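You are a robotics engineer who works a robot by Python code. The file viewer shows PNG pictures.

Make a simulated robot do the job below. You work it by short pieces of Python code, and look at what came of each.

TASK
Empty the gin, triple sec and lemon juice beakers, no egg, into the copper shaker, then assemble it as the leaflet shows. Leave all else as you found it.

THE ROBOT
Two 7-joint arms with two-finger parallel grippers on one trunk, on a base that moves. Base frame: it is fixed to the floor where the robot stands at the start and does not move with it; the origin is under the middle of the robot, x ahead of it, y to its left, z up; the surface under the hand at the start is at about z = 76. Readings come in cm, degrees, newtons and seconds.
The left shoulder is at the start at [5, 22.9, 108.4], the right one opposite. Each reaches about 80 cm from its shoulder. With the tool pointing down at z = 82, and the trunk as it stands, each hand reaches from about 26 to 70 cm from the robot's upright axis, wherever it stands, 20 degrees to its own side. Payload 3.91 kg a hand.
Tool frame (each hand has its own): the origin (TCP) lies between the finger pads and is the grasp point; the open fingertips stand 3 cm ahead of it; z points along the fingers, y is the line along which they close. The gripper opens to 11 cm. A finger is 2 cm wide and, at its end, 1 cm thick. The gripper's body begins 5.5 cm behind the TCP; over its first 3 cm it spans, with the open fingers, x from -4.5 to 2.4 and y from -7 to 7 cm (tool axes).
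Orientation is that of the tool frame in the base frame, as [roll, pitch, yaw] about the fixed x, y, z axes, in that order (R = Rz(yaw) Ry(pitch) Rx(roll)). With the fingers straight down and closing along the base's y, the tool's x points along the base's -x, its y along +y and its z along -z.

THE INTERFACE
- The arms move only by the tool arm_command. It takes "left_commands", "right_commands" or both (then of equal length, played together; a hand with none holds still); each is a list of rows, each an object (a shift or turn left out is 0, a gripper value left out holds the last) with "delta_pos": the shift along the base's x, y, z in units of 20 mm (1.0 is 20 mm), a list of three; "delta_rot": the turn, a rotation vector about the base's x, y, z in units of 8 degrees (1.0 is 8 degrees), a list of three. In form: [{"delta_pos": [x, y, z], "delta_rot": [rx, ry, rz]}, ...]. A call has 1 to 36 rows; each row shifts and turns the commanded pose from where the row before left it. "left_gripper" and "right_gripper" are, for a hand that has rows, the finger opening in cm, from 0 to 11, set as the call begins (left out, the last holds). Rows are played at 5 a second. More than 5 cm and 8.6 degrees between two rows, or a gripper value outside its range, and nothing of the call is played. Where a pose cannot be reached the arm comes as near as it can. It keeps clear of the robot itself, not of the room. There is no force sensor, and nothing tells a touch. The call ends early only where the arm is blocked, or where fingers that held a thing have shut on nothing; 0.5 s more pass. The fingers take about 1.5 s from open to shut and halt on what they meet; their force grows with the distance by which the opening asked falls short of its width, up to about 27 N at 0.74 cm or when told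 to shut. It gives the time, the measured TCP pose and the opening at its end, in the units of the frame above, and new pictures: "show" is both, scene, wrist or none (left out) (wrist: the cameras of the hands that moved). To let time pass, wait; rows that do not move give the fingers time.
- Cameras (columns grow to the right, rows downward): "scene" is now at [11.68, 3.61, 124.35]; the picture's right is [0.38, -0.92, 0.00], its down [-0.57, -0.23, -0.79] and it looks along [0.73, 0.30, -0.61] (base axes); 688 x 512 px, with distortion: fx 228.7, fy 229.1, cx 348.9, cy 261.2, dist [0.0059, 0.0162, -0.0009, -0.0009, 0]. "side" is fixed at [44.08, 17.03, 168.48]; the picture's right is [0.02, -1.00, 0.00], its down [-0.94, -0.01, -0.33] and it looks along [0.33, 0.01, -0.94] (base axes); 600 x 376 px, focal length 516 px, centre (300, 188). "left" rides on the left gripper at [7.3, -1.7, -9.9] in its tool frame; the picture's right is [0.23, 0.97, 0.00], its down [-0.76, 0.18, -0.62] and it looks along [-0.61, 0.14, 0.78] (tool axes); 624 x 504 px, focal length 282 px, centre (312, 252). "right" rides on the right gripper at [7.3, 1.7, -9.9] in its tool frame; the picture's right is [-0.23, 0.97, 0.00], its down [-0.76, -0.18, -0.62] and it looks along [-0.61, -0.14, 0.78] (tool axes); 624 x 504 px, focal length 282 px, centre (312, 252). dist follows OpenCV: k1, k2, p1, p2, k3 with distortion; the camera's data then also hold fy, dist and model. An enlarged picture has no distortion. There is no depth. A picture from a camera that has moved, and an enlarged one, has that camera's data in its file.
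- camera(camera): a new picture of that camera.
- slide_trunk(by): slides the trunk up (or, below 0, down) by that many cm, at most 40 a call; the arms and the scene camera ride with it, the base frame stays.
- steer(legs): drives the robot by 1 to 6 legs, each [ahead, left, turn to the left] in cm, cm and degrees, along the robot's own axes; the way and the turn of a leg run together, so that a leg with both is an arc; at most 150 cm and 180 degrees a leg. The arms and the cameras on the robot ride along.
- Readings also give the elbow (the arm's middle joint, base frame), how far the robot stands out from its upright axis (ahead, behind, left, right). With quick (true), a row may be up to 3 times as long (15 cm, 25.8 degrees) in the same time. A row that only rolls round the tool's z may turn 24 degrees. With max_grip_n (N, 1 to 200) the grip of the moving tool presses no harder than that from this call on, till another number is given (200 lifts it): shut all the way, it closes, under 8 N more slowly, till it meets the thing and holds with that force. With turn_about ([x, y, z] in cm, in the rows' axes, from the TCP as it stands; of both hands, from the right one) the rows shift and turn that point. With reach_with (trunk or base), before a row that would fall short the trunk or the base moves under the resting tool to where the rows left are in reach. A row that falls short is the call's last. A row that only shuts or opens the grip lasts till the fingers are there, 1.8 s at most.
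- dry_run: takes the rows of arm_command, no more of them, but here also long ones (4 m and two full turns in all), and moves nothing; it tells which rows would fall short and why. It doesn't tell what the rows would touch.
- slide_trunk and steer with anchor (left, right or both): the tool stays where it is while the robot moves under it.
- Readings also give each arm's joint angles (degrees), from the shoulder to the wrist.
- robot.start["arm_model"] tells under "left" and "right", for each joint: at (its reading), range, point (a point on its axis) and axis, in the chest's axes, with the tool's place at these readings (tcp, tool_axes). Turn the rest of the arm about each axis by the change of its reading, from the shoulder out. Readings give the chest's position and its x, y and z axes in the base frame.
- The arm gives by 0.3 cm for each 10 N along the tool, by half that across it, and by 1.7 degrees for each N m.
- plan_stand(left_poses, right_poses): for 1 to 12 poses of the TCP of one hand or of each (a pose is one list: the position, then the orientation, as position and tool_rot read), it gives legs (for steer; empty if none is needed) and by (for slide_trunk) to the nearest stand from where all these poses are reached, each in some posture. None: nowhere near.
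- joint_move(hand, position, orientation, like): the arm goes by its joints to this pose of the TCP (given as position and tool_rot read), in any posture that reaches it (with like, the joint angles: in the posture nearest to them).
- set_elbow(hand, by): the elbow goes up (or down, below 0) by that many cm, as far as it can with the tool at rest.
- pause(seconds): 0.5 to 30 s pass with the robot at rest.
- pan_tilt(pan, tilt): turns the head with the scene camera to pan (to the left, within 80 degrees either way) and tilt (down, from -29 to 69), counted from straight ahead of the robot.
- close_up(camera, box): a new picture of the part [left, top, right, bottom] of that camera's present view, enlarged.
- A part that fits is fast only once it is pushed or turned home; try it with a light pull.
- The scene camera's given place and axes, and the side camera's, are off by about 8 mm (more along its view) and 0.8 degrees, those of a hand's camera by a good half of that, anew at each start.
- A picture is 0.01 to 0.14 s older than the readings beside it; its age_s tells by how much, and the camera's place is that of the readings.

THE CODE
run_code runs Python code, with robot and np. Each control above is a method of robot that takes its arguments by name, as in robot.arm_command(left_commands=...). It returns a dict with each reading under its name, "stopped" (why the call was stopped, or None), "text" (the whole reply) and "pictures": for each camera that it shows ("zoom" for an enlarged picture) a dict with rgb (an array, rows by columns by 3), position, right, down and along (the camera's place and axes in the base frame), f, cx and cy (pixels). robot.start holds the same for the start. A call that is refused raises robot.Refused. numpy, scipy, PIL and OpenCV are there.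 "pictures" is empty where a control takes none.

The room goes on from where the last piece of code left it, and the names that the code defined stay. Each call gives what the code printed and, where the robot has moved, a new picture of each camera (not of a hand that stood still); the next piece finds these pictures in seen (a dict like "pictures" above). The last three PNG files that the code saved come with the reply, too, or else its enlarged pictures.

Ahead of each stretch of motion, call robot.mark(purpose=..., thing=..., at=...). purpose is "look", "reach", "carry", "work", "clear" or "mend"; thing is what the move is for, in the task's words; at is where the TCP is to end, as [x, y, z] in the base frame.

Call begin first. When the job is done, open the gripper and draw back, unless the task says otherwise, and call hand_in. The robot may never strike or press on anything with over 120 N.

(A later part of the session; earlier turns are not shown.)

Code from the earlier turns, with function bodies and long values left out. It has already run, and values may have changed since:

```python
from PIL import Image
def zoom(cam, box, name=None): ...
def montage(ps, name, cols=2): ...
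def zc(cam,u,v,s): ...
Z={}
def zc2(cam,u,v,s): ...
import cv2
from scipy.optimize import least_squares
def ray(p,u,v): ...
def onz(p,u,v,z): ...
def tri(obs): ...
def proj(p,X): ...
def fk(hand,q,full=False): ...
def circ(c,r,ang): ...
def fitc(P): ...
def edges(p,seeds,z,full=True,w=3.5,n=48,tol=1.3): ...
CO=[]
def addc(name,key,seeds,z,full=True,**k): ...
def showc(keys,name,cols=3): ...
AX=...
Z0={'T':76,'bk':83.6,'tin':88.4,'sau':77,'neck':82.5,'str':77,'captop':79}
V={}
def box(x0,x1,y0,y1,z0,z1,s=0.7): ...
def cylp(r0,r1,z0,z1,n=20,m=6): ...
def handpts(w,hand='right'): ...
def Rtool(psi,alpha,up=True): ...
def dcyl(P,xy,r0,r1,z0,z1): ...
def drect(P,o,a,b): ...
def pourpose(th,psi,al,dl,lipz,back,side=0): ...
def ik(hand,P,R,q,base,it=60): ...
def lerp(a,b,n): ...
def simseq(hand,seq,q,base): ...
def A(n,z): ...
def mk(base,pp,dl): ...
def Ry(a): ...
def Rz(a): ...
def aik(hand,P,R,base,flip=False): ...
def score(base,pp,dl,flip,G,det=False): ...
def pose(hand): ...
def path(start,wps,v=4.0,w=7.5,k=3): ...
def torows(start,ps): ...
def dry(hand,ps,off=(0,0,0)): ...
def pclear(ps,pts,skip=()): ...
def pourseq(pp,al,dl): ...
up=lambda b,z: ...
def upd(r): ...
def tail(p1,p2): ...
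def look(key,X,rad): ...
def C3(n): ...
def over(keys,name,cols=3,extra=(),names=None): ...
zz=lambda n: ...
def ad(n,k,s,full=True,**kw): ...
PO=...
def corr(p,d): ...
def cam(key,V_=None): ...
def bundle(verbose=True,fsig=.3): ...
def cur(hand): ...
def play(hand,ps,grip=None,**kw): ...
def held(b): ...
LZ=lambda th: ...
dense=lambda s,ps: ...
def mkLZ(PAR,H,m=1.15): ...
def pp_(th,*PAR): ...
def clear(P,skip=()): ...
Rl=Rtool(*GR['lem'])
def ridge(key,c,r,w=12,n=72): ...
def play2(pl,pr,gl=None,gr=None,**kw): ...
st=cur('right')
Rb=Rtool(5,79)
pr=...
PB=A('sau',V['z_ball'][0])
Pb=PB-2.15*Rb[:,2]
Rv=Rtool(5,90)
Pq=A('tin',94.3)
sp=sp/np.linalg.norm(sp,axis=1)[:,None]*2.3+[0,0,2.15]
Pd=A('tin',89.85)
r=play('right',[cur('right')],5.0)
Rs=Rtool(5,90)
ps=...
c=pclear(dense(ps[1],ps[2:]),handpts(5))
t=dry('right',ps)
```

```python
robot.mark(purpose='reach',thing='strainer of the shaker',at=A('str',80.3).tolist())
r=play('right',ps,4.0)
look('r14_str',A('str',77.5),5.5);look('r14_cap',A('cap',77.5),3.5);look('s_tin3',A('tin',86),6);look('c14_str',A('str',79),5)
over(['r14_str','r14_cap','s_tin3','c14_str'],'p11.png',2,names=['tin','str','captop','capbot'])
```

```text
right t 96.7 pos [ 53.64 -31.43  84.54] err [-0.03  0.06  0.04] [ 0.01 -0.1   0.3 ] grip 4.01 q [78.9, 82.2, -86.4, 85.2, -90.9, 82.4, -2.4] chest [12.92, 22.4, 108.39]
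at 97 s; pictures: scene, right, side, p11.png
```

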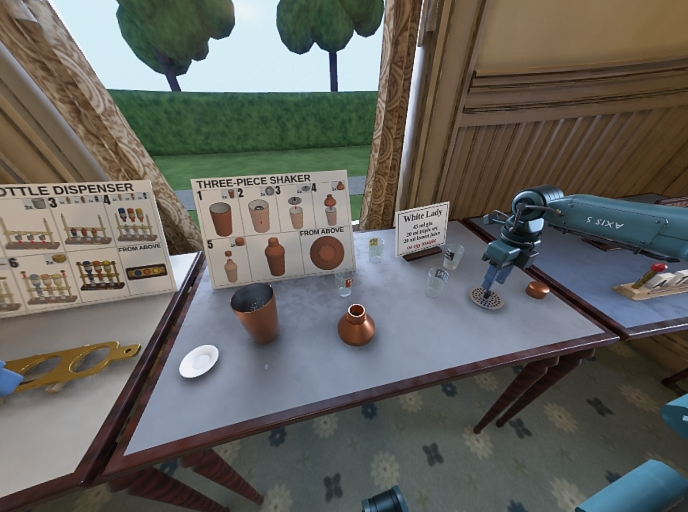

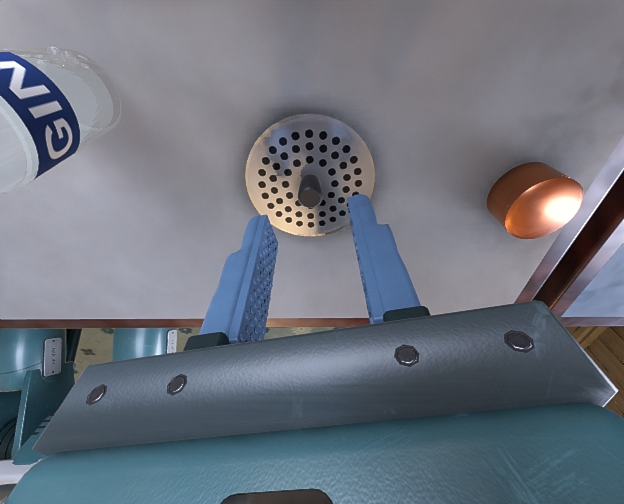

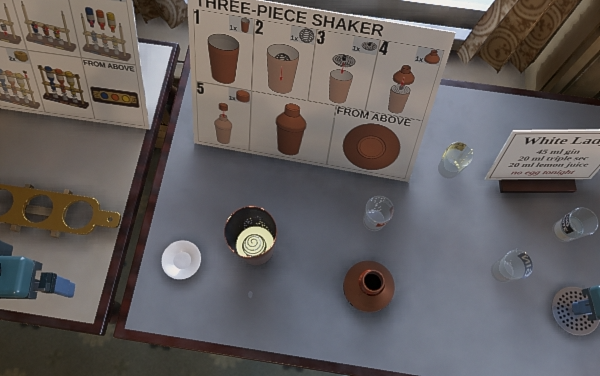

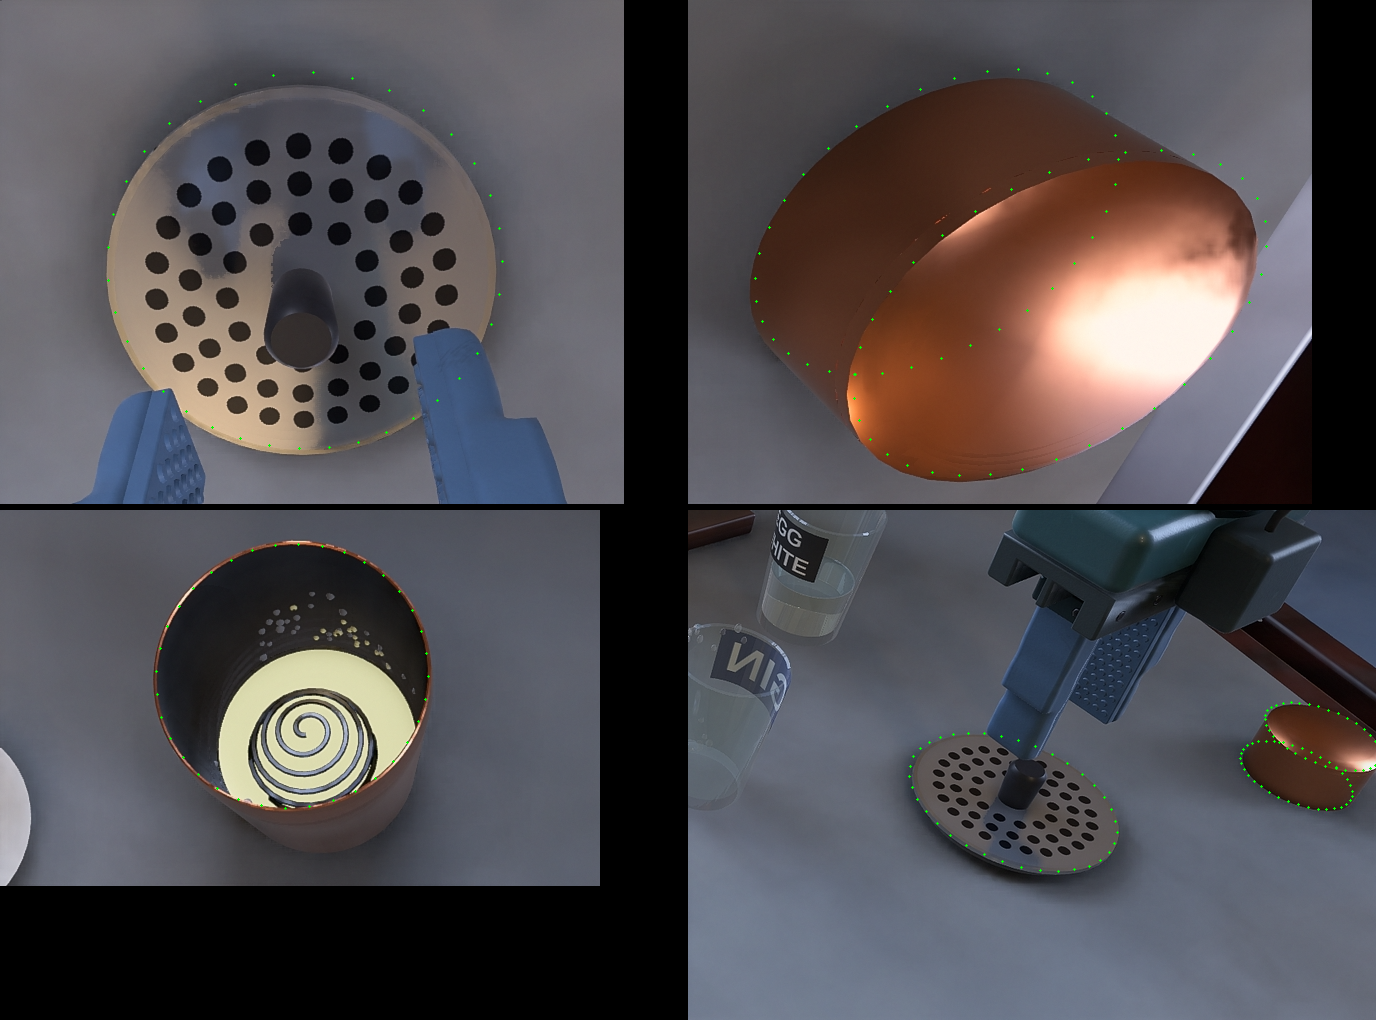

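```python
CO[:]=[o for o in CO if not(o[0]=='str' and o[1][0]=='c')]
ad('str','r14_str',[(155,388),(107,270),(160,140),(300,85),(440,143),(496,270),(485,330)],False,w=2.5)
ad('capbot','r14_cap',[(66,322),(62,285),(110,185),(200,107),(295,78),(340,84)],False)
ad('captop','r14_cap',[(160,395),(185,455),(275,482),(420,438),(530,338),(568,235),(530,175),(465,161)],False)
ad('neck','r13_dome',[(301,390),(360,310),(450,275),(504,315),(445,400),(355,435)])
pts,c2,r2=ridge('r13_tin',C3('tin')[0],4.16,w=16);print(len(pts),c2,r2);CO.append(('tinm','r13_tin',pts))
PO.append(('knob','r14_str',301,338))
D=bundle(['cam_r','xy_tin','z_T','z_tin','xy_str','z_str','z_knob','r_str','xy_cap','z_cap','xy_dome','z_neck','shot_r1'])
Ps=A('str',V['z_str'][0]+3.3)
robot.mark(purpose='reach',thing='strainer of the shaker',at=Ps.tolist())
r=play('right',path(cur('right'),[(Ps,Rs)],v=1.6,k=2))
r=play('right',[cur('right')],0,max_grip_n=15)
look('r15_str',A('str',77.5),5.5);look('c15_str',A('str',79),5)
over(['r15_str','c15_str'],'p12.png',2,names=['str'])
```

```text
str r14_str 44 [ 52.9  -31.3   76.89] 4.26
capbot r14_cap 48 [ 49.84 -45.89  76.14] 2.23
captop r14_cap 43 [ 49.82 -45.91  78.62] 2.23
neck r13_dome 48 [56.41  4.26 83.06] 1.83
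32 [63.72 24.72 88.52] 4.151643909557941
cost 98.51306893959918
cam_r [-0.08 -0.44 -0.03  0.29  0.13  0.12] +- [0.04 0.05 0.08 0.11 0.08 0.07]
shot_r10 [-0.03 -0.01  0.01  0.01 -0.02 -0.  ] +- 
shot_r12 [-0.    0.05  0.04 -0.04 -0.   -0.  ] +- 
shot_r13 [-0.01 -0.05 -0.04  0.02  0.    0.02] +- 
shot_r14 [ 0.03 -0.01  0.01  0.01  0.01 -0.  ] +- 
shot_r1 [-0.03 -0.03 -0.02  0.03 -0.04  0.01] +- 
z_tin [88.6] +- [0.07]
xy_tin [63.87 24.74] +- [0.04 0.04]
z_neck [83.13] +- [0.07]
xy_dome [57.16  4.49] +- [0.04 0.04]
z_str [77.07] +- [0.07]
xy_str [ 53.58 -31.41] +- [0.05 0.06]
r_str [4.14] +- [0.01]
z_captop [78.7] +- [0.07]
xy_cap [ 50.52 -45.68] +- [0.07 0.09]
z_T [76.22] +- [0.07]
z_knob [79.03] +- [0.08]
right t 98.0 pos [ 53.65 -31.42  80.33] err [ 0.07 -0.01 -0.04] [ 0.02 -0.2   0.2 ] grip 4.01 q [77.9, 80.8, -92.8, 83.8, -90.4, 75.0, -2.4] chest [12.93, 22.38, 108.61]
right t 99.8 pos [ 53.65 -31.4   80.34] err [ 0.07  0.01 -0.03] [-0.08 -0.21  0.2 ] grip 1.34 q [77.9, 80.8, -92.7, 83.8, -90.4, 75.0, -2.3] chest [12.93, 22.38, 108.61]
at 100 s; pictures: scene, right, side, p12.png
```

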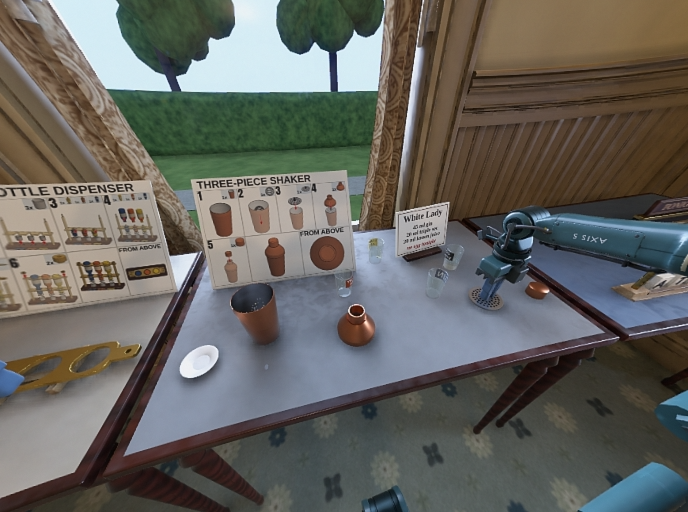

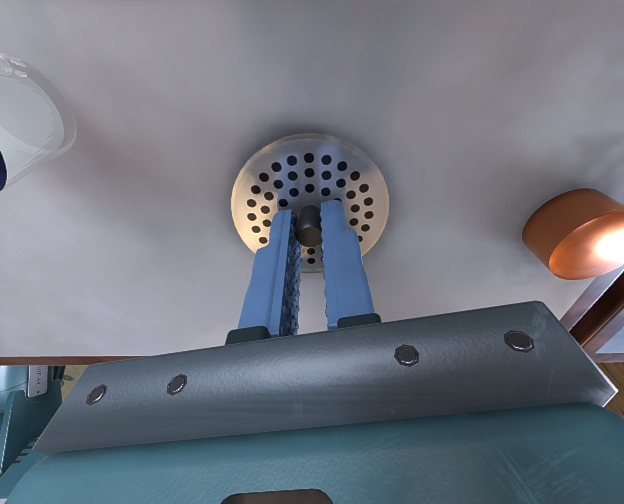

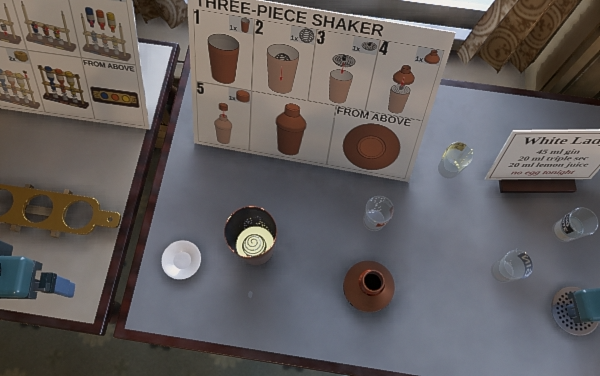

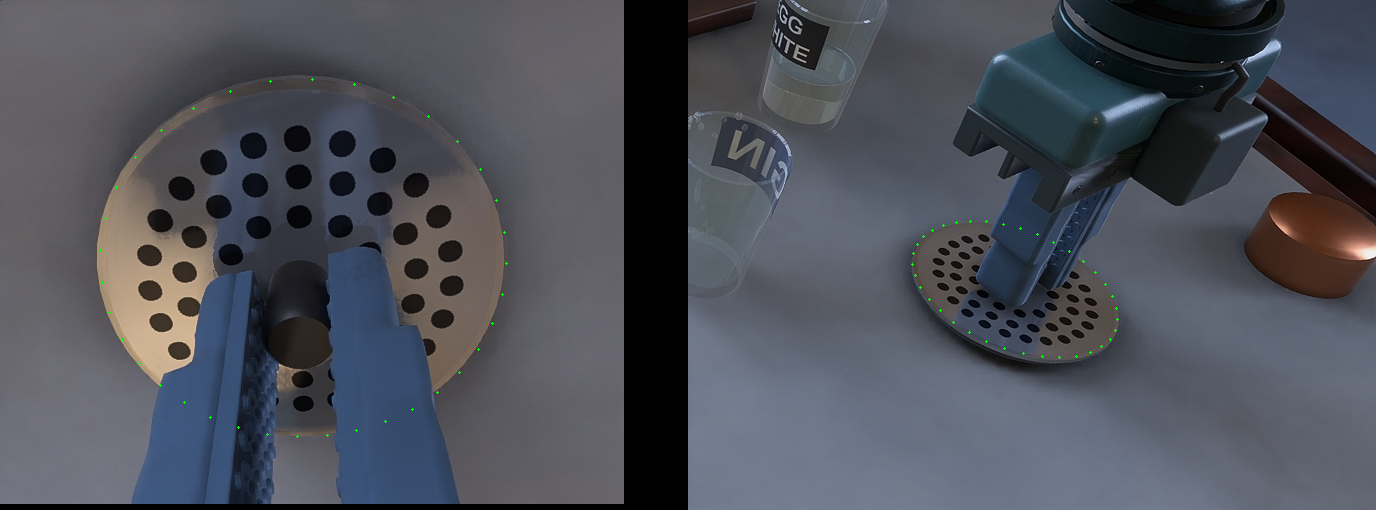

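```python
Pq=A('tin',93.6)
ps=path(cur('right'),[(Ps+[0,0,8],Rs,3),(np.array([55,-20,93]),Rs),(Pq+[0,-1,1.8],Rs),(Pq,Rs,1.2)],v=4.3,k=3)
HS=np.r_[handpts(1.4),cylp(4.2,4,3.3,4.15)]
c=pclear(dense(cur('right'),ps),HS,['str','table']);t=dry('right',ps);print(len(ps),c,t)
assert c[0][1]>=0.8 and t.startswith('every')
robot.mark(purpose='carry',thing='strainer onto the shaker',at=A('tin',92.1).tolist())
r=play('right',ps)
look('r16_t',A('tin',89.5),5.5);look('c16_t',A('tin',89.5),5)
P,R=pose('right')
over(['r16_t','c16_t'],'p13.png',2,names=['tin'],extra=[(P+R@[0,0,3.3],4.14)])
```

```text
21 [('tin', 0.8), ('gin', 3.5), ('egg', 5.4), ('dome', 6.8)] every row is in reach
right t 104.4 pos [63.95 24.83 93.44] err [ 0.08  0.09 -0.16] [-0.08 -0.21  0.2 ] grip 1.34 q [93.8, 4.6, -87.6, 68.3, -87.7, 93.9, 58.4] chest [12.91, 22.38, 108.12]
at 104 s; pictures: scene, right, side, p13.png
```

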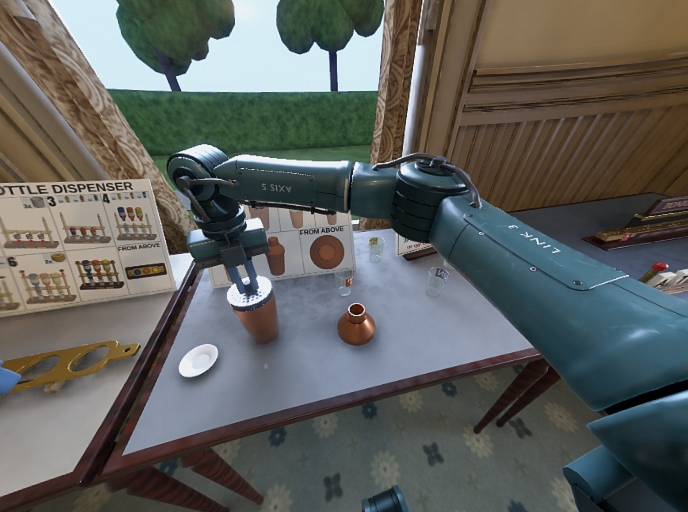

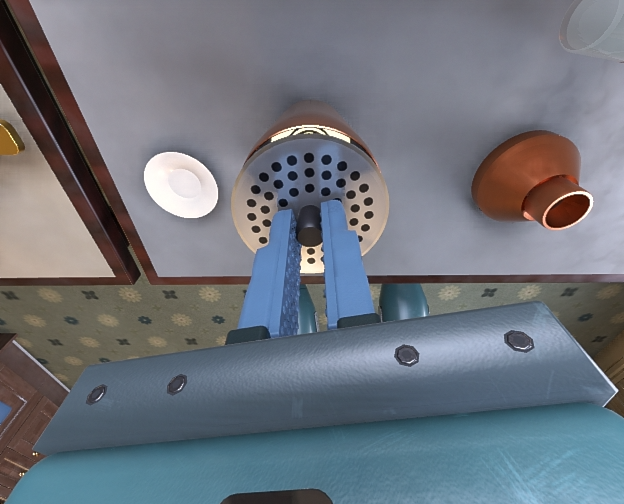

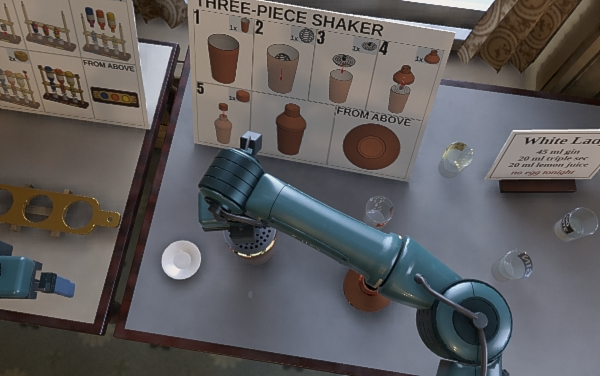

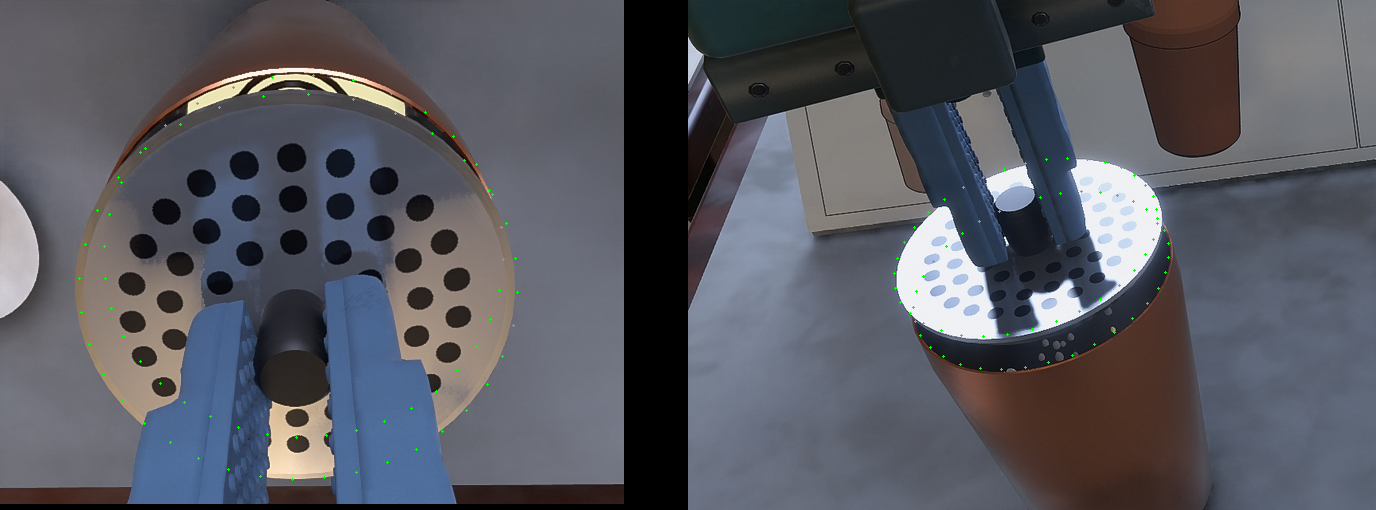

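```python
def ecirc(key,seeds,z,full=False,r=None,**k):
    p=cam(key);pts,c,rr=edges(p,seeds,z,full,**k)
    if r is not None:
        Pn=np.array([onz(p,u,v,z) for u,v in pts]);c2=least_squares(lambda x:np.hypot(Pn[:,0]-x[0],Pn[:,1]-x[1])-r,c[:2],loss='cauchy',f_scale=.03).x
    else: c2=None
    print(key,len(pts),c,round(rr,3),c2);return pts,c,rr
zs=P[2]-3.27
a=ecirc('r16_t',[(138,425),(76,290),(140,150),(295,89),(450,150),(516,280),(445,428)],zs,r=4.14)
pts,c2,r2=ridge('r16_t',C3('tin')[0],4.16,w=16,n=200);print(len(pts),c2,r2)
b=ecirc('r16_t',[(135,146),(200,93),(290,73),(390,94),(468,162)],88.6,r=4.11,w=2.5)
a=ecirc('c16_t',[(240,217),(208,280),(300,339),(420,298),(474,215),(440,168),(395,159)],zs,r=4.14,w=2.5)
b=ecirc('c16_t',[(228,330),(260,362),(320,372),(420,340),(476,280),(483,250)],88.6,r=4.11,w=2.5)
print(cam('c16_t')['position'],cam('r16_t')['position'])
```

```text
r16_t 40 [64.03 24.89 90.17] 4.148 [64.04 24.89]
24 [63.99 24.88 88.6 ] 4.10965839303354
r16_t 35 [63.87 24.89 88.6 ] 4.17 [63.94 24.88]
c16_t 48 [63.79 24.71 90.17] 4.165 [63.77 24.71]
c16_t 42 [63.77 24.7  88.6 ] 4.119 [63.76 24.7 ]
[ 26.53  17.33 122.27] [ 71.65  23.8  103.19]
at 104 s; pictures: none, as the robot has not moved
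```

```python
P0=cur('right')[0]
ps=[(P0+[-.03,0,-d],Rs) for d in(.3,.7,1.1,1.4,1.6,1.75)]
robot.mark(purpose='work',thing='press the strainer home in the shaker',at=ps[-1][0].tolist())
r=play('right',ps)
look('r17_t',A('tin',88.8),5.5);look('c17_t',A('tin',88.8),5)
over(['r17_t','c17_t'],'p14.png',2,names=['tin'])
```

```text
right t 105.8 pos [63.86 24.73 92.11] err [ 0.02 -0.01  0.26] [ 0.02 -0.2   0.2 ] grip 1.34 q [92.6, 4.9, -88.3, 69.0, -88.5, 92.6, 58.7] chest [12.88, 22.38, 108.13]
at 106 s; pictures: scene, right, side, p14.png
```

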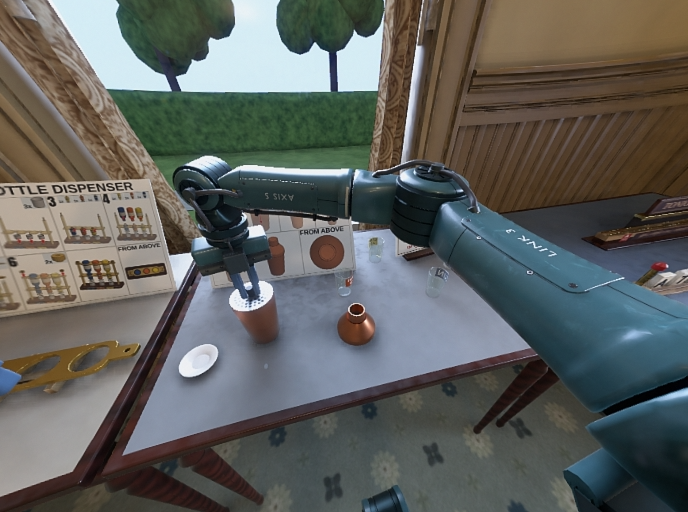

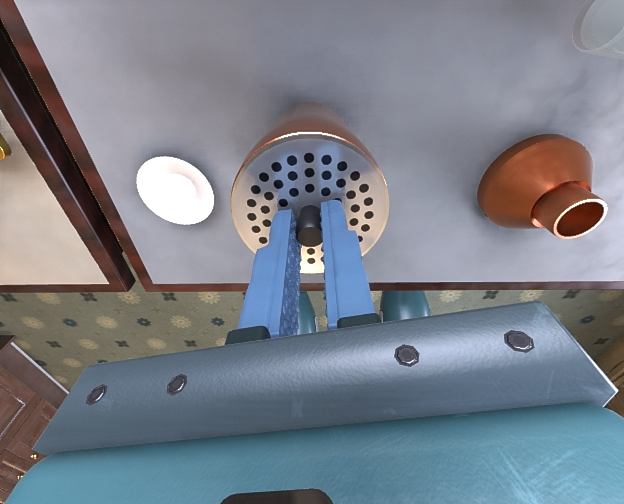

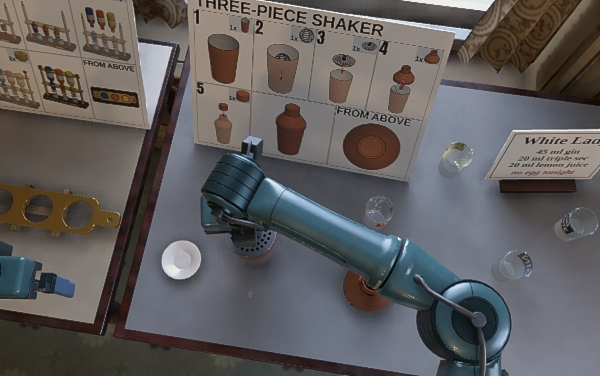

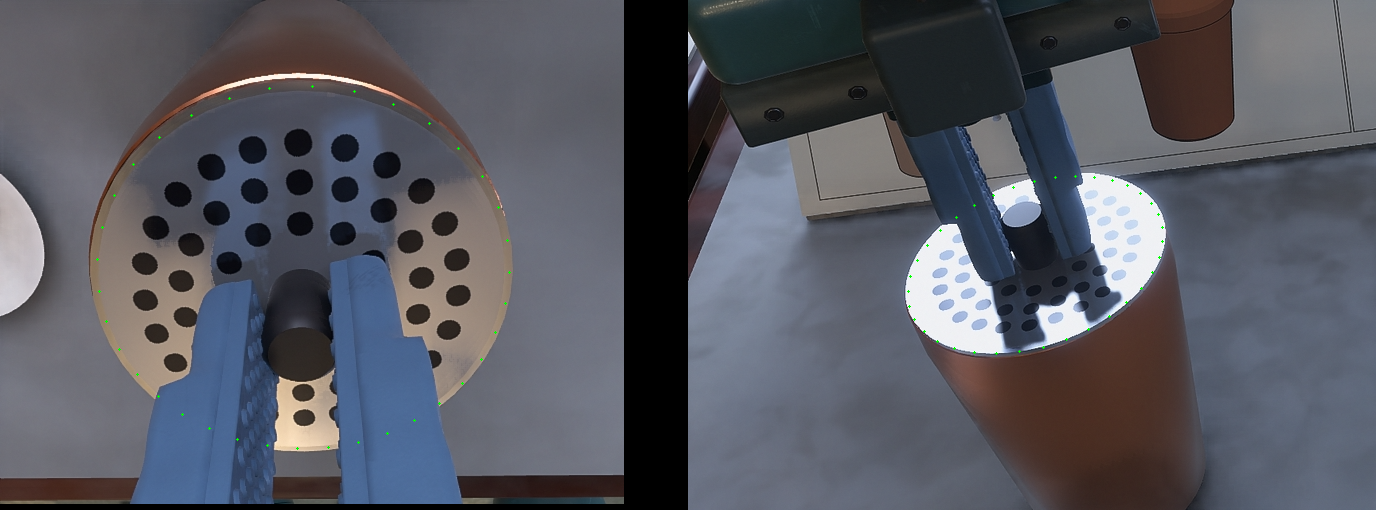

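```python
for z in(88.6,88.75,88.9):
    a=ecirc('c17_t',[(250,229),(217,292),(305,354),(420,316),(478,228),(445,183),(400,173)],z,r=4.15,w=2.5)
im=Z['c17_t']['rgb'][200:400,195:495];Image.fromarray(cv2.resize(im,None,fx=4,fy=4,interpolation=cv2.INTER_CUBIC)).save('p15.png')
look('s_t4',A('tin',88.8),5);Image.fromarray(Z['s_t4']['rgb']).save('p16.png')
```

```text
c17_t 48 [63.97 24.74 88.6 ] 4.194 [63.93 24.72]
c17_t 48 [63.81 24.7  88.75] 4.175 [63.78 24.69]
c17_t 48 [63.64 24.67 88.9 ] 4.156 [63.63 24.67]
at 106 s; pictures: p15.png, p16.png
```

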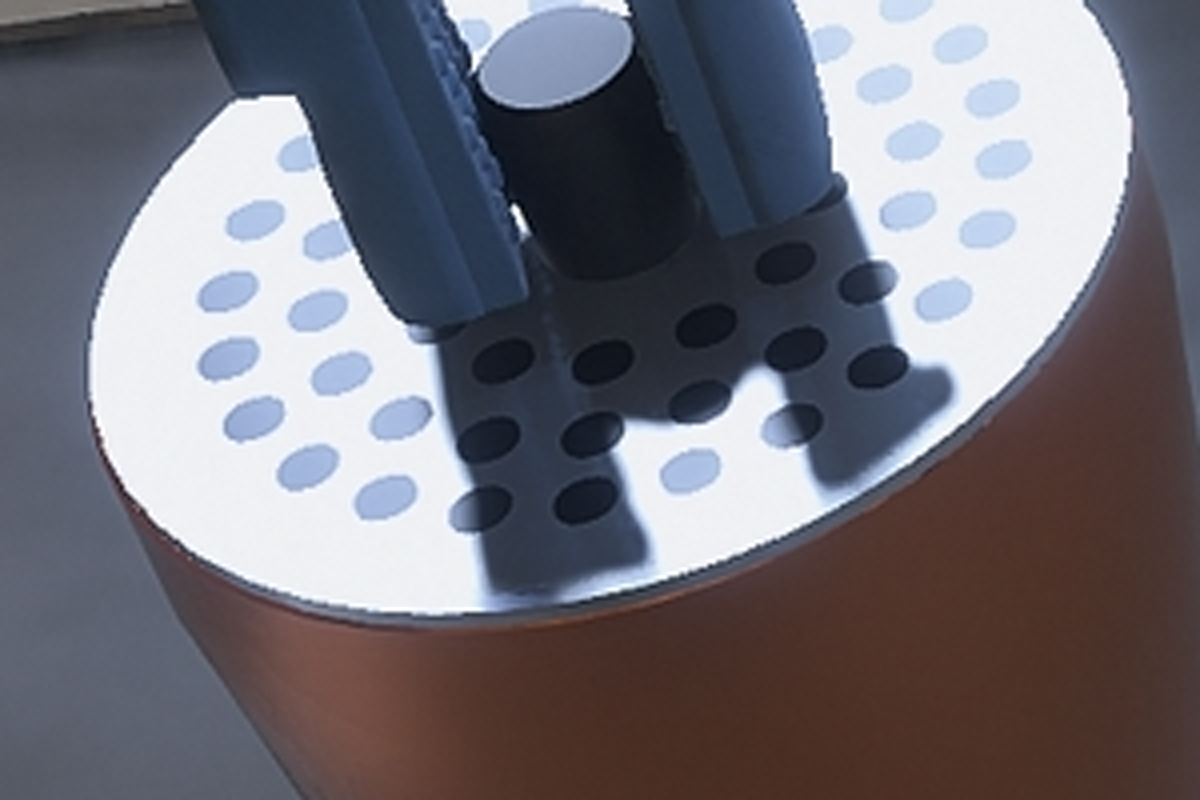

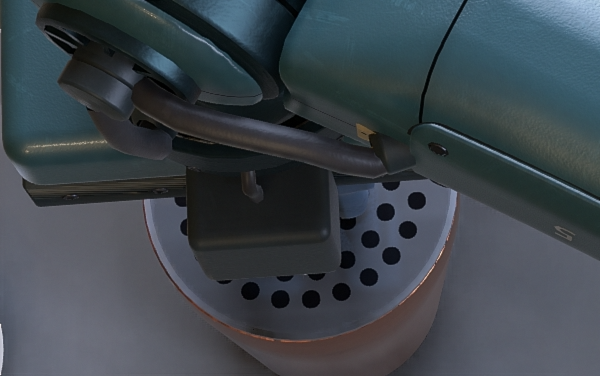

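```python
AX['shl']='dome';AX['skirt']='dome';Z0['shl']=81;Z0['skirt']=77.6
addc('shl','r2_dome',[(190,295),(200,315),(245,325),(330,275),(366,205),(350,170)],81,False,w=2.5)
addc('shl','r13_dome',[(265,399),(228,385),(216,350),(260,270),(380,210),(430,222),(447,248)],81,False,w=2.5)
addc('skirt','r13_dome',[(42,290),(75,200),(150,115),(240,62),(320,48)],77.6,False,w=3)
addc('skirt','r2_dome',[(575,300),(555,370),(490,445),(420,490)],77.6,False,w=3)
ad('domebot','r13_dome',[(17,280),(50,180),(130,97),(220,46),(295,32)],False)
D=bundle(['z_shl','r_shl','z_skirt','r_skirt','xy_dome','z_neck','z_T','r_domebot','xy_tin','z_tin'])
Pn=A('dome',V['z_shl'][0]+3.15);print(Pn)
st=(cur('right')[0]+[0,0,.3],Rs)
ps=path(st,[(A('tin',96),Rs,2),(A('dome',93)+[0,1,0],Rs),(A('dome',88),Rs,2.5)],v=3.8,k=2)
c=pclear(dense(ps[1],ps[2:])+[(Pn,Rs)],handpts(6));t=dry('right',ps+[(Pn,Rs)]);print(len(ps),c,t,[p[0].round(1) for p in ps[:5]])
assert t.startswith('every')
robot.mark(purpose='clear',thing='strainer',at=A('tin',96).tolist())
r=play('right',[cur('right')],6)
robot.mark(purpose='reach',thing='dome lid of the shaker',at=Pn.tolist())
r=play('right',ps)
look('r18_d',A('dome',80),6);look('s_t5',A('tin',88.8),5);look('c18_t',A('tin',88.8),5);look('r18_t',A('tin',88.8),5)
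over(['r18_d','s_t5','c18_t','r18_t'],'p17.png',2,names=['tin','neck','shl','skirt'])
```

```text
shl r2_dome 45 [56.61  3.75 81.  ] 2.21
shl r13_dome 48 [56.53  4.42 81.  ] 2.26
skirt r13_dome 48 [56.53  4.43 77.6 ] 4.51
skirt r2_dome 46 [56.67  3.7  77.6 ] 4.27
domebot r13_dome 48 [56.53  4.44 76.22] 4.51
cost 99.37462480955087
z_tin [88.6] +- [0.07]
xy_tin [63.87 24.74] +- [0.04 0.04]
z_neck [83.13] +- [0.07]
xy_dome [57.16  4.5 ] +- [0.04 0.04]
z_T [76.22] +- [0.07]
r_domebot [4.52] +- [0.02]
z_shl [80.92] +- [0.07]
r_shl [2.25] +- [0.02]
z_skirt [77.56] +- [0.08]
r_skirt [4.5] +- [0.04]
[57.16  4.5  84.07]
12 [('dome', 0.7), ('tin', 2.9), ('table', 4.9), ('trip', 8.6)] every row is in reach [array([63.8, 24.7, 92.6]), array([63.9, 24.7, 94. ]), array([63.6, 24. , 95.3]), array([62.8, 21.6, 95.5]), array([61.6, 18.2, 95. ])]
right t 106.8 pos [63.8  24.69 91.93] err [-0.04 -0.05  0.08] [-0.08 -0.21  0.3 ] grip 5.96 q [92.4, 4.9, -88.4, 69.0, -88.6, 92.5, 58.7] chest [12.91, 22.38, 108.11]
right t 109.6 pos [57.15  4.37 87.92] err [-0.01 -0.13 -0.08] [-0.08 -0.21  0.3 ] grip 5.96 q [87.8, 44.8, -89.9, 107.0, -92.1, 89.0, 56.7] chest [13.08, 22.31, 108.39]
at 110 s; pictures: scene, right, side, p17.png
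```

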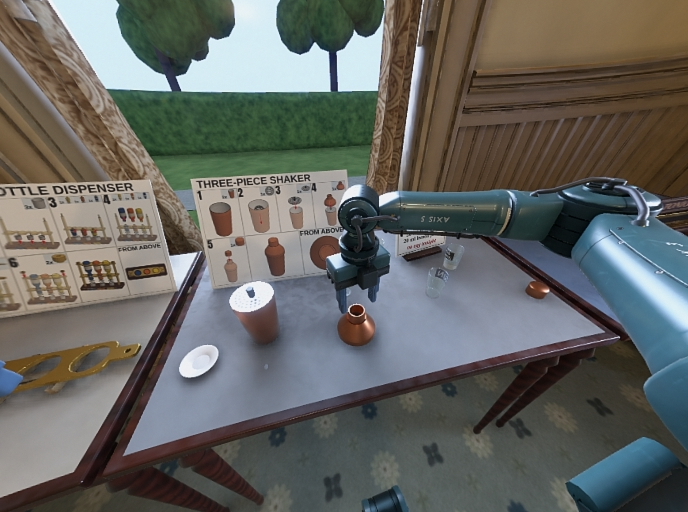

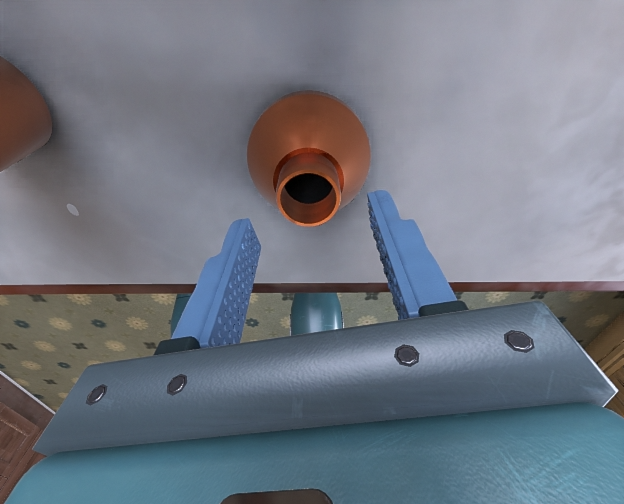

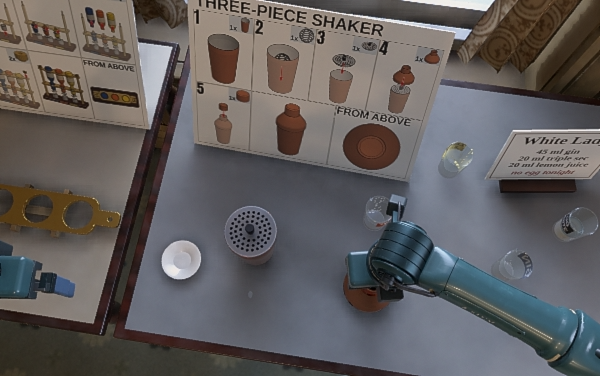

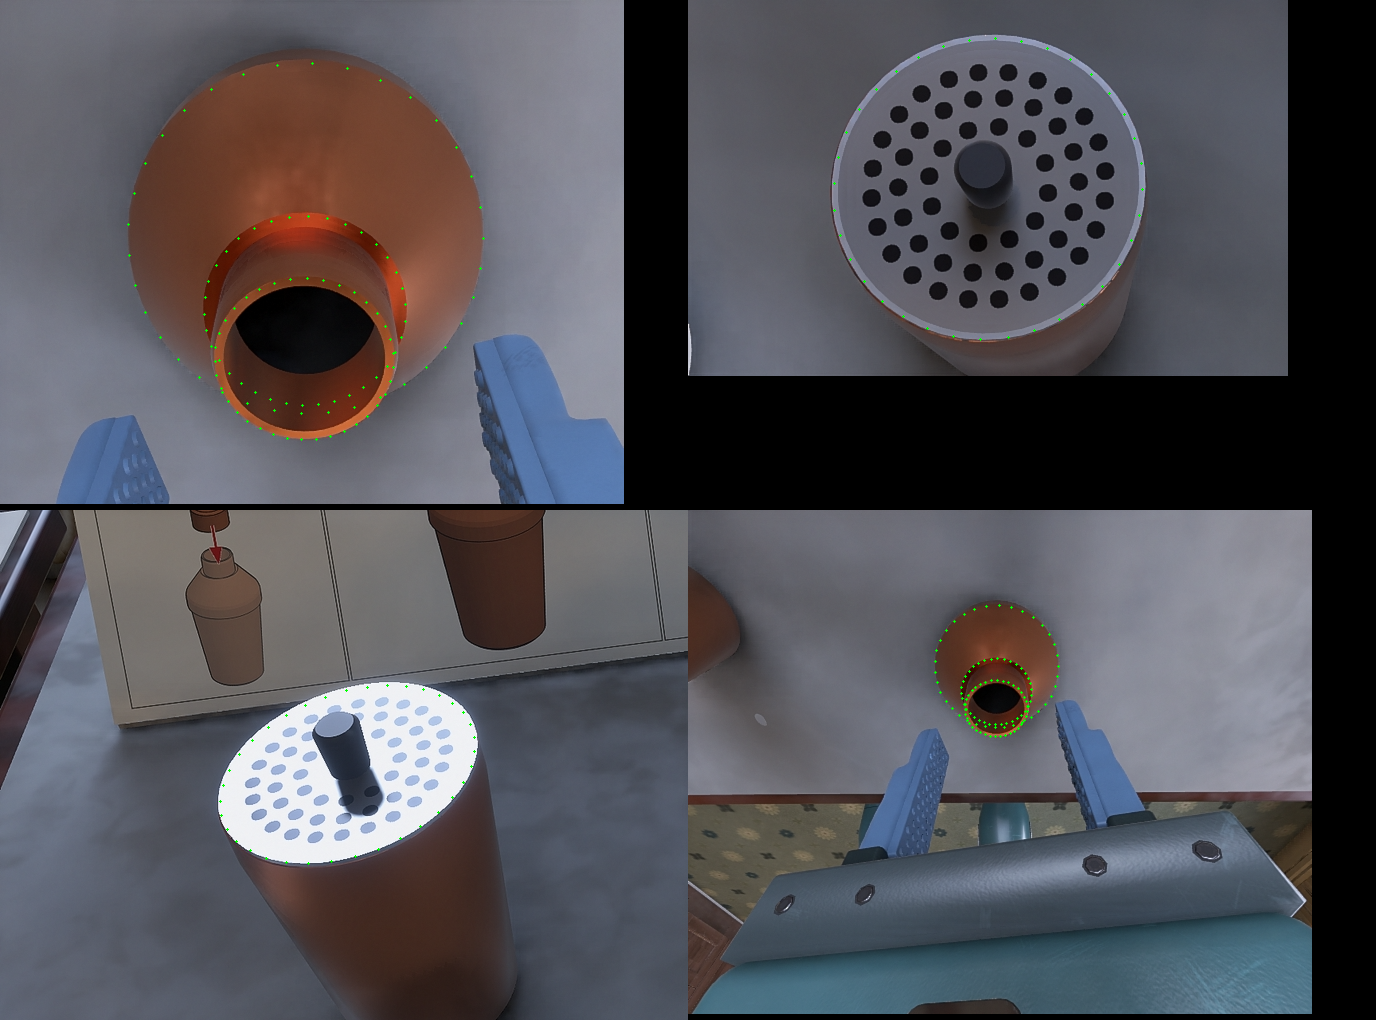

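```python
robot.mark(purpose='reach',thing='dome lid of the shaker',at=Pn.tolist())
r=play('right',path(cur('right'),[(Pn,Rs)],v=1.6,k=2))
r=play('right',[cur('right')],0,max_grip_n=200)
assert 3.2<r['right_grip_width']<3.9
Pq=A('tin',97.4)
ps=path(cur('right'),[(Pn+[0,0,6],Rs,3),(np.array([58.3,9.5,100.3]),Rs),(A('tin',100.6),Rs,3.5),(Pq,Rs,1.2)],v=4,k=3)
HD=np.r_[handpts(3.6),cylp(4.52,4.52,6.5,7.85,36)]
c=pclear(dense(cur('right'),ps),HD,['dome','table']);t=dry('right',ps+[(Pq-[0,0,3],Rs)]);kn=min(dcyl(HD@R.T+P,V['xy_tin'],.75,.75,88,90.8) for P,R in dense(cur('right'),ps));print(len(ps),c,t,kn)
assert c[0][1]>=0.8 and t.startswith('every') and kn>1
robot.mark(purpose='carry',thing='dome lid onto the shaker',at=A('tin',95.3).tolist())
r=play('right',ps)
look('r19_t',A('tin',92),6);look('c19_t',A('tin',91),6.5);look('s_t6',A('tin',90),5.5)
P,R=pose('right')
over(['r19_t','c19_t','s_t6'],'p18.png',2,names=['tin'],extra=[(P+R@[0,0,7.85],4.52),(P+R@[0,0,.94],1.8)])
```

```text
right t 110.9 pos [57.18  4.48 84.1 ] err [ 0.02 -0.02  0.03] [-0.08 -0.21  0.3 ] grip 5.96 q [83.7, 44.2, -92.0, 106.0, -96.3, 85.1, 56.6] chest [13.08, 22.31, 108.38]
right t 111.7 pos [57.19  4.48 84.11] err [ 0.03 -0.02  0.04] [-0.08 -0.21  0.3 ] grip 3.67 q [83.7, 44.3, -92.0, 106.0, -96.3, 85.1, 56.6] chest [13.08, 22.31, 108.38]
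16 [('tin', 1.0), ('trip', 5.3), ('ball', 10.9), ('wedge', 15.7)] every row is in reach 1.813424539737935
right t 115.2 pos [63.94 24.78 97.34] err [ 0.07  0.04 -0.06] [-0.08 -0.21  0.3 ] grip 3.67 q [97.6, 4.1, -86.4, 67.0, -84.8, 96.7, 57.9] chest [13.09, 22.31, 108.43]
at 115 s; pictures: scene, right, side, p18.png
```

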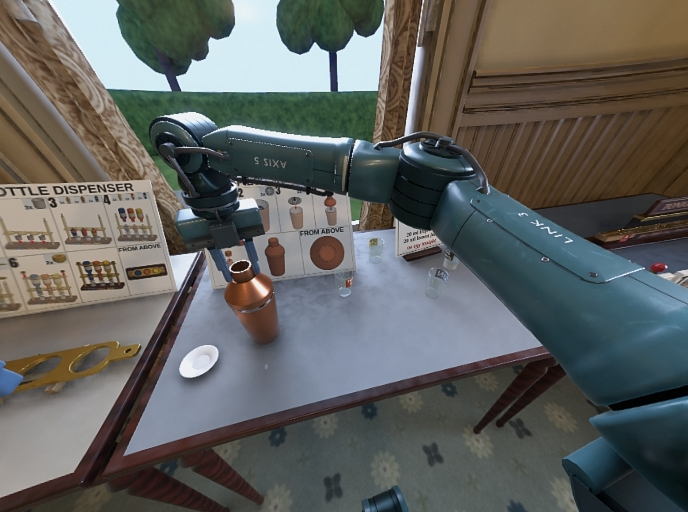

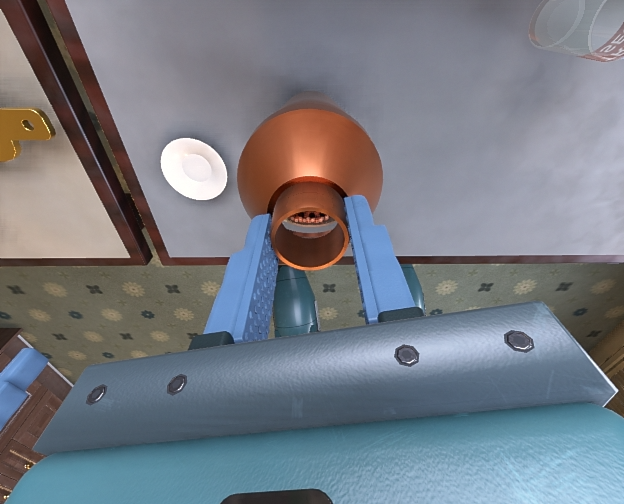

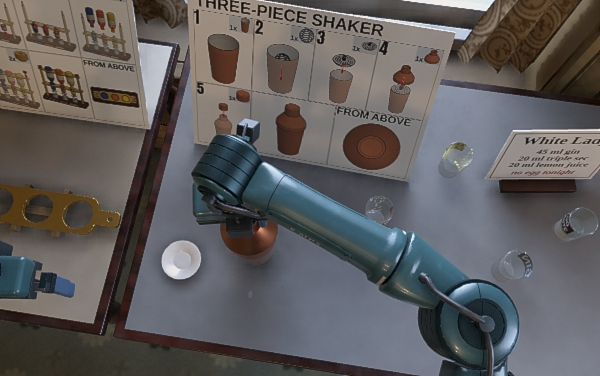

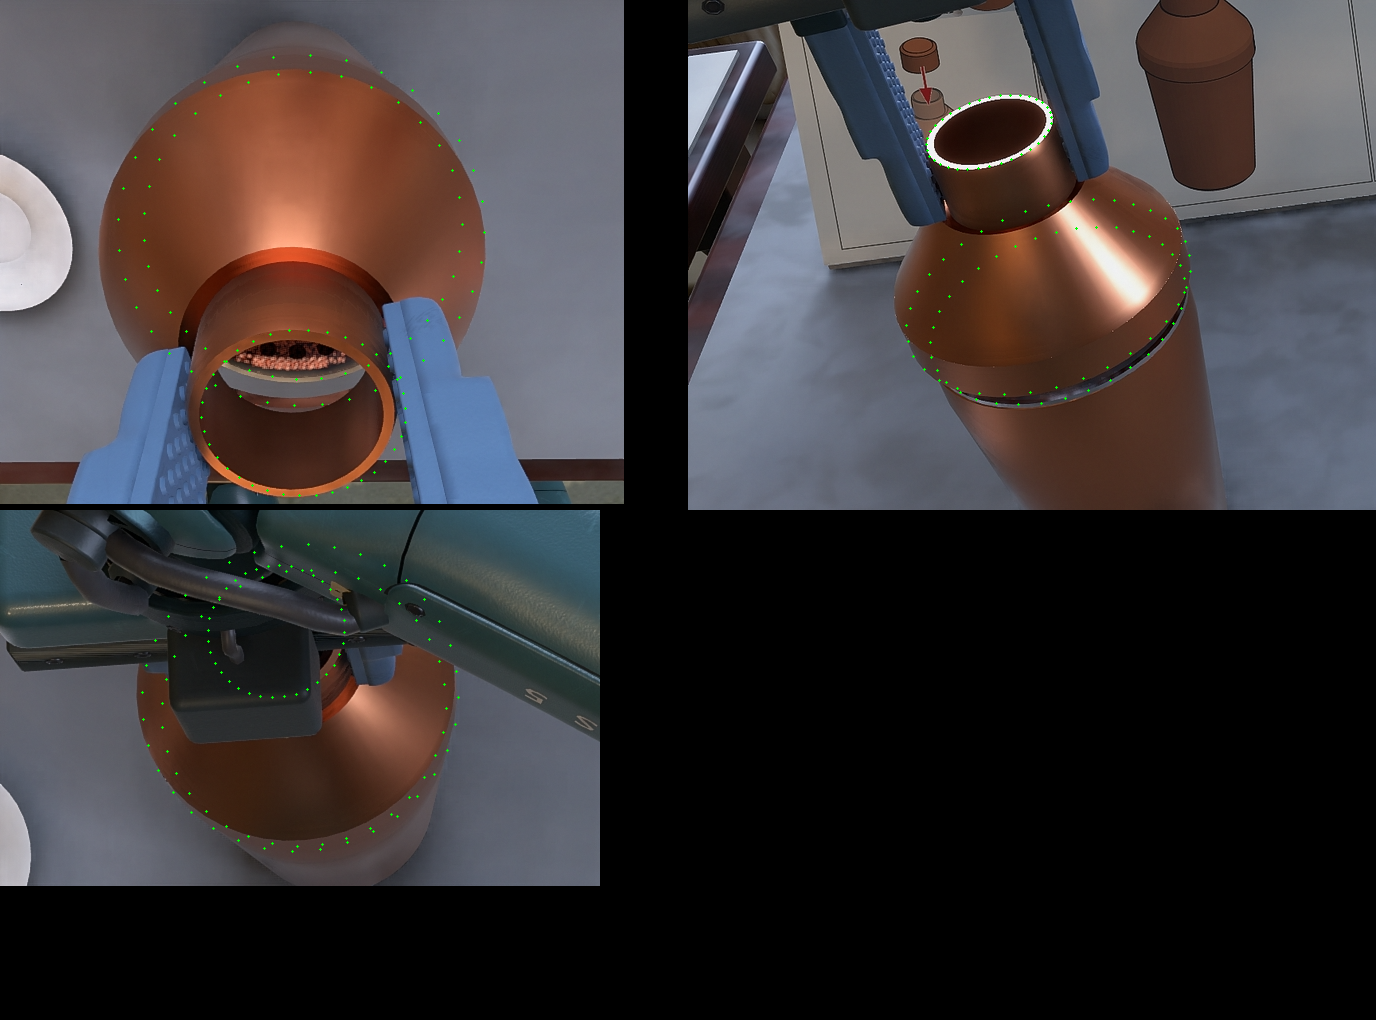

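```python
zb=P[2]-7.87
a=ecirc('s_t6',[(140,215),(180,287),(285,330),(390,292),(450,215)],zb,r=4.52,w=3)
a=ecirc('s_t5',[(145,195),(305,35),(457,180),(292,339)],88.75,True,r=4.15,w=2.5)
a=ecirc('c19_t',[(222,345),(260,384),(320,397),(420,365),(485,305),(497,275)],zb,r=4.52,w=2.5)
a=ecirc('c19_t',[(239,148),(320,95),(365,117),(280,170)],P[2]-.96,True,r=1.8,w=2.5)
a=ecirc('c18_t',[(218,290),(390,172),(478,228),(305,353)],88.75,True,r=4.15,w=2.5)
a=ecirc('r19_t',[(200,455),(240,487),(292,497),(350,483),(390,440),(392,395),(350,345),(292,330),(230,347),(195,390)],P[2]-.96,False,r=1.8,w=2.5)
a=ecirc('r19_t',[(135,352),(99,250),(150,125),(292,69),(430,122),(485,245),(462,335)],P[2]-6.53,False,r=4.52,w=3)
```

```text
s_t6 48 [64.32 24.92 89.47] 4.558 [64.27 24.92]
s_t5 48 [63.88 24.71 88.75] 4.169 [63.88 24.71]
c19_t 45 [63.8  24.75 89.47] 4.457 [63.88 24.74]
c19_t 48 [63.97 24.76 96.38] 1.815 [63.97 24.76]
c18_t 48 [63.8  24.7  88.75] 4.177 [63.8 24.7]
r19_t 46 [63.95 25.   96.38] 1.82 [63.95 24.99]
r19_t 46 [64.   24.99 90.81] 4.506 [63.99 24.99]
at 115 s; pictures: none, as the robot has not moved
```

```python
P0=cur('right')[0]+[-.06,-.06,0]
ps=[(P0+[0,0,-d],Rs) for d in(.3,.7,1.1,1.5,1.9,2.2,2.45)]
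robot.mark(purpose='work',thing='press the dome lid home on the shaker',at=ps[-1][0].tolist())
r=play('right',ps)
look('r20_t',A('tin',90),6);look('c20_t',A('tin',89),7)
P,R=pose('right')
over(['r20_t','c20_t'],'p19.png',2,names=[],extra=[(P+R@[0,0,7.85],4.52),(P+R@[0,0,.94],1.8)])
```

```text
right t 116.8 pos [63.8  24.63 95.46] err [-0.01 -0.05  0.51] [ 0.03 -0.3   0.3 ] grip 3.67 q [95.7, 4.7, -87.4, 68.3, -86.0, 94.8, 58.4] chest [12.88, 22.25, 108.51]
at 117 s; pictures: scene, right, side, p19.png
```

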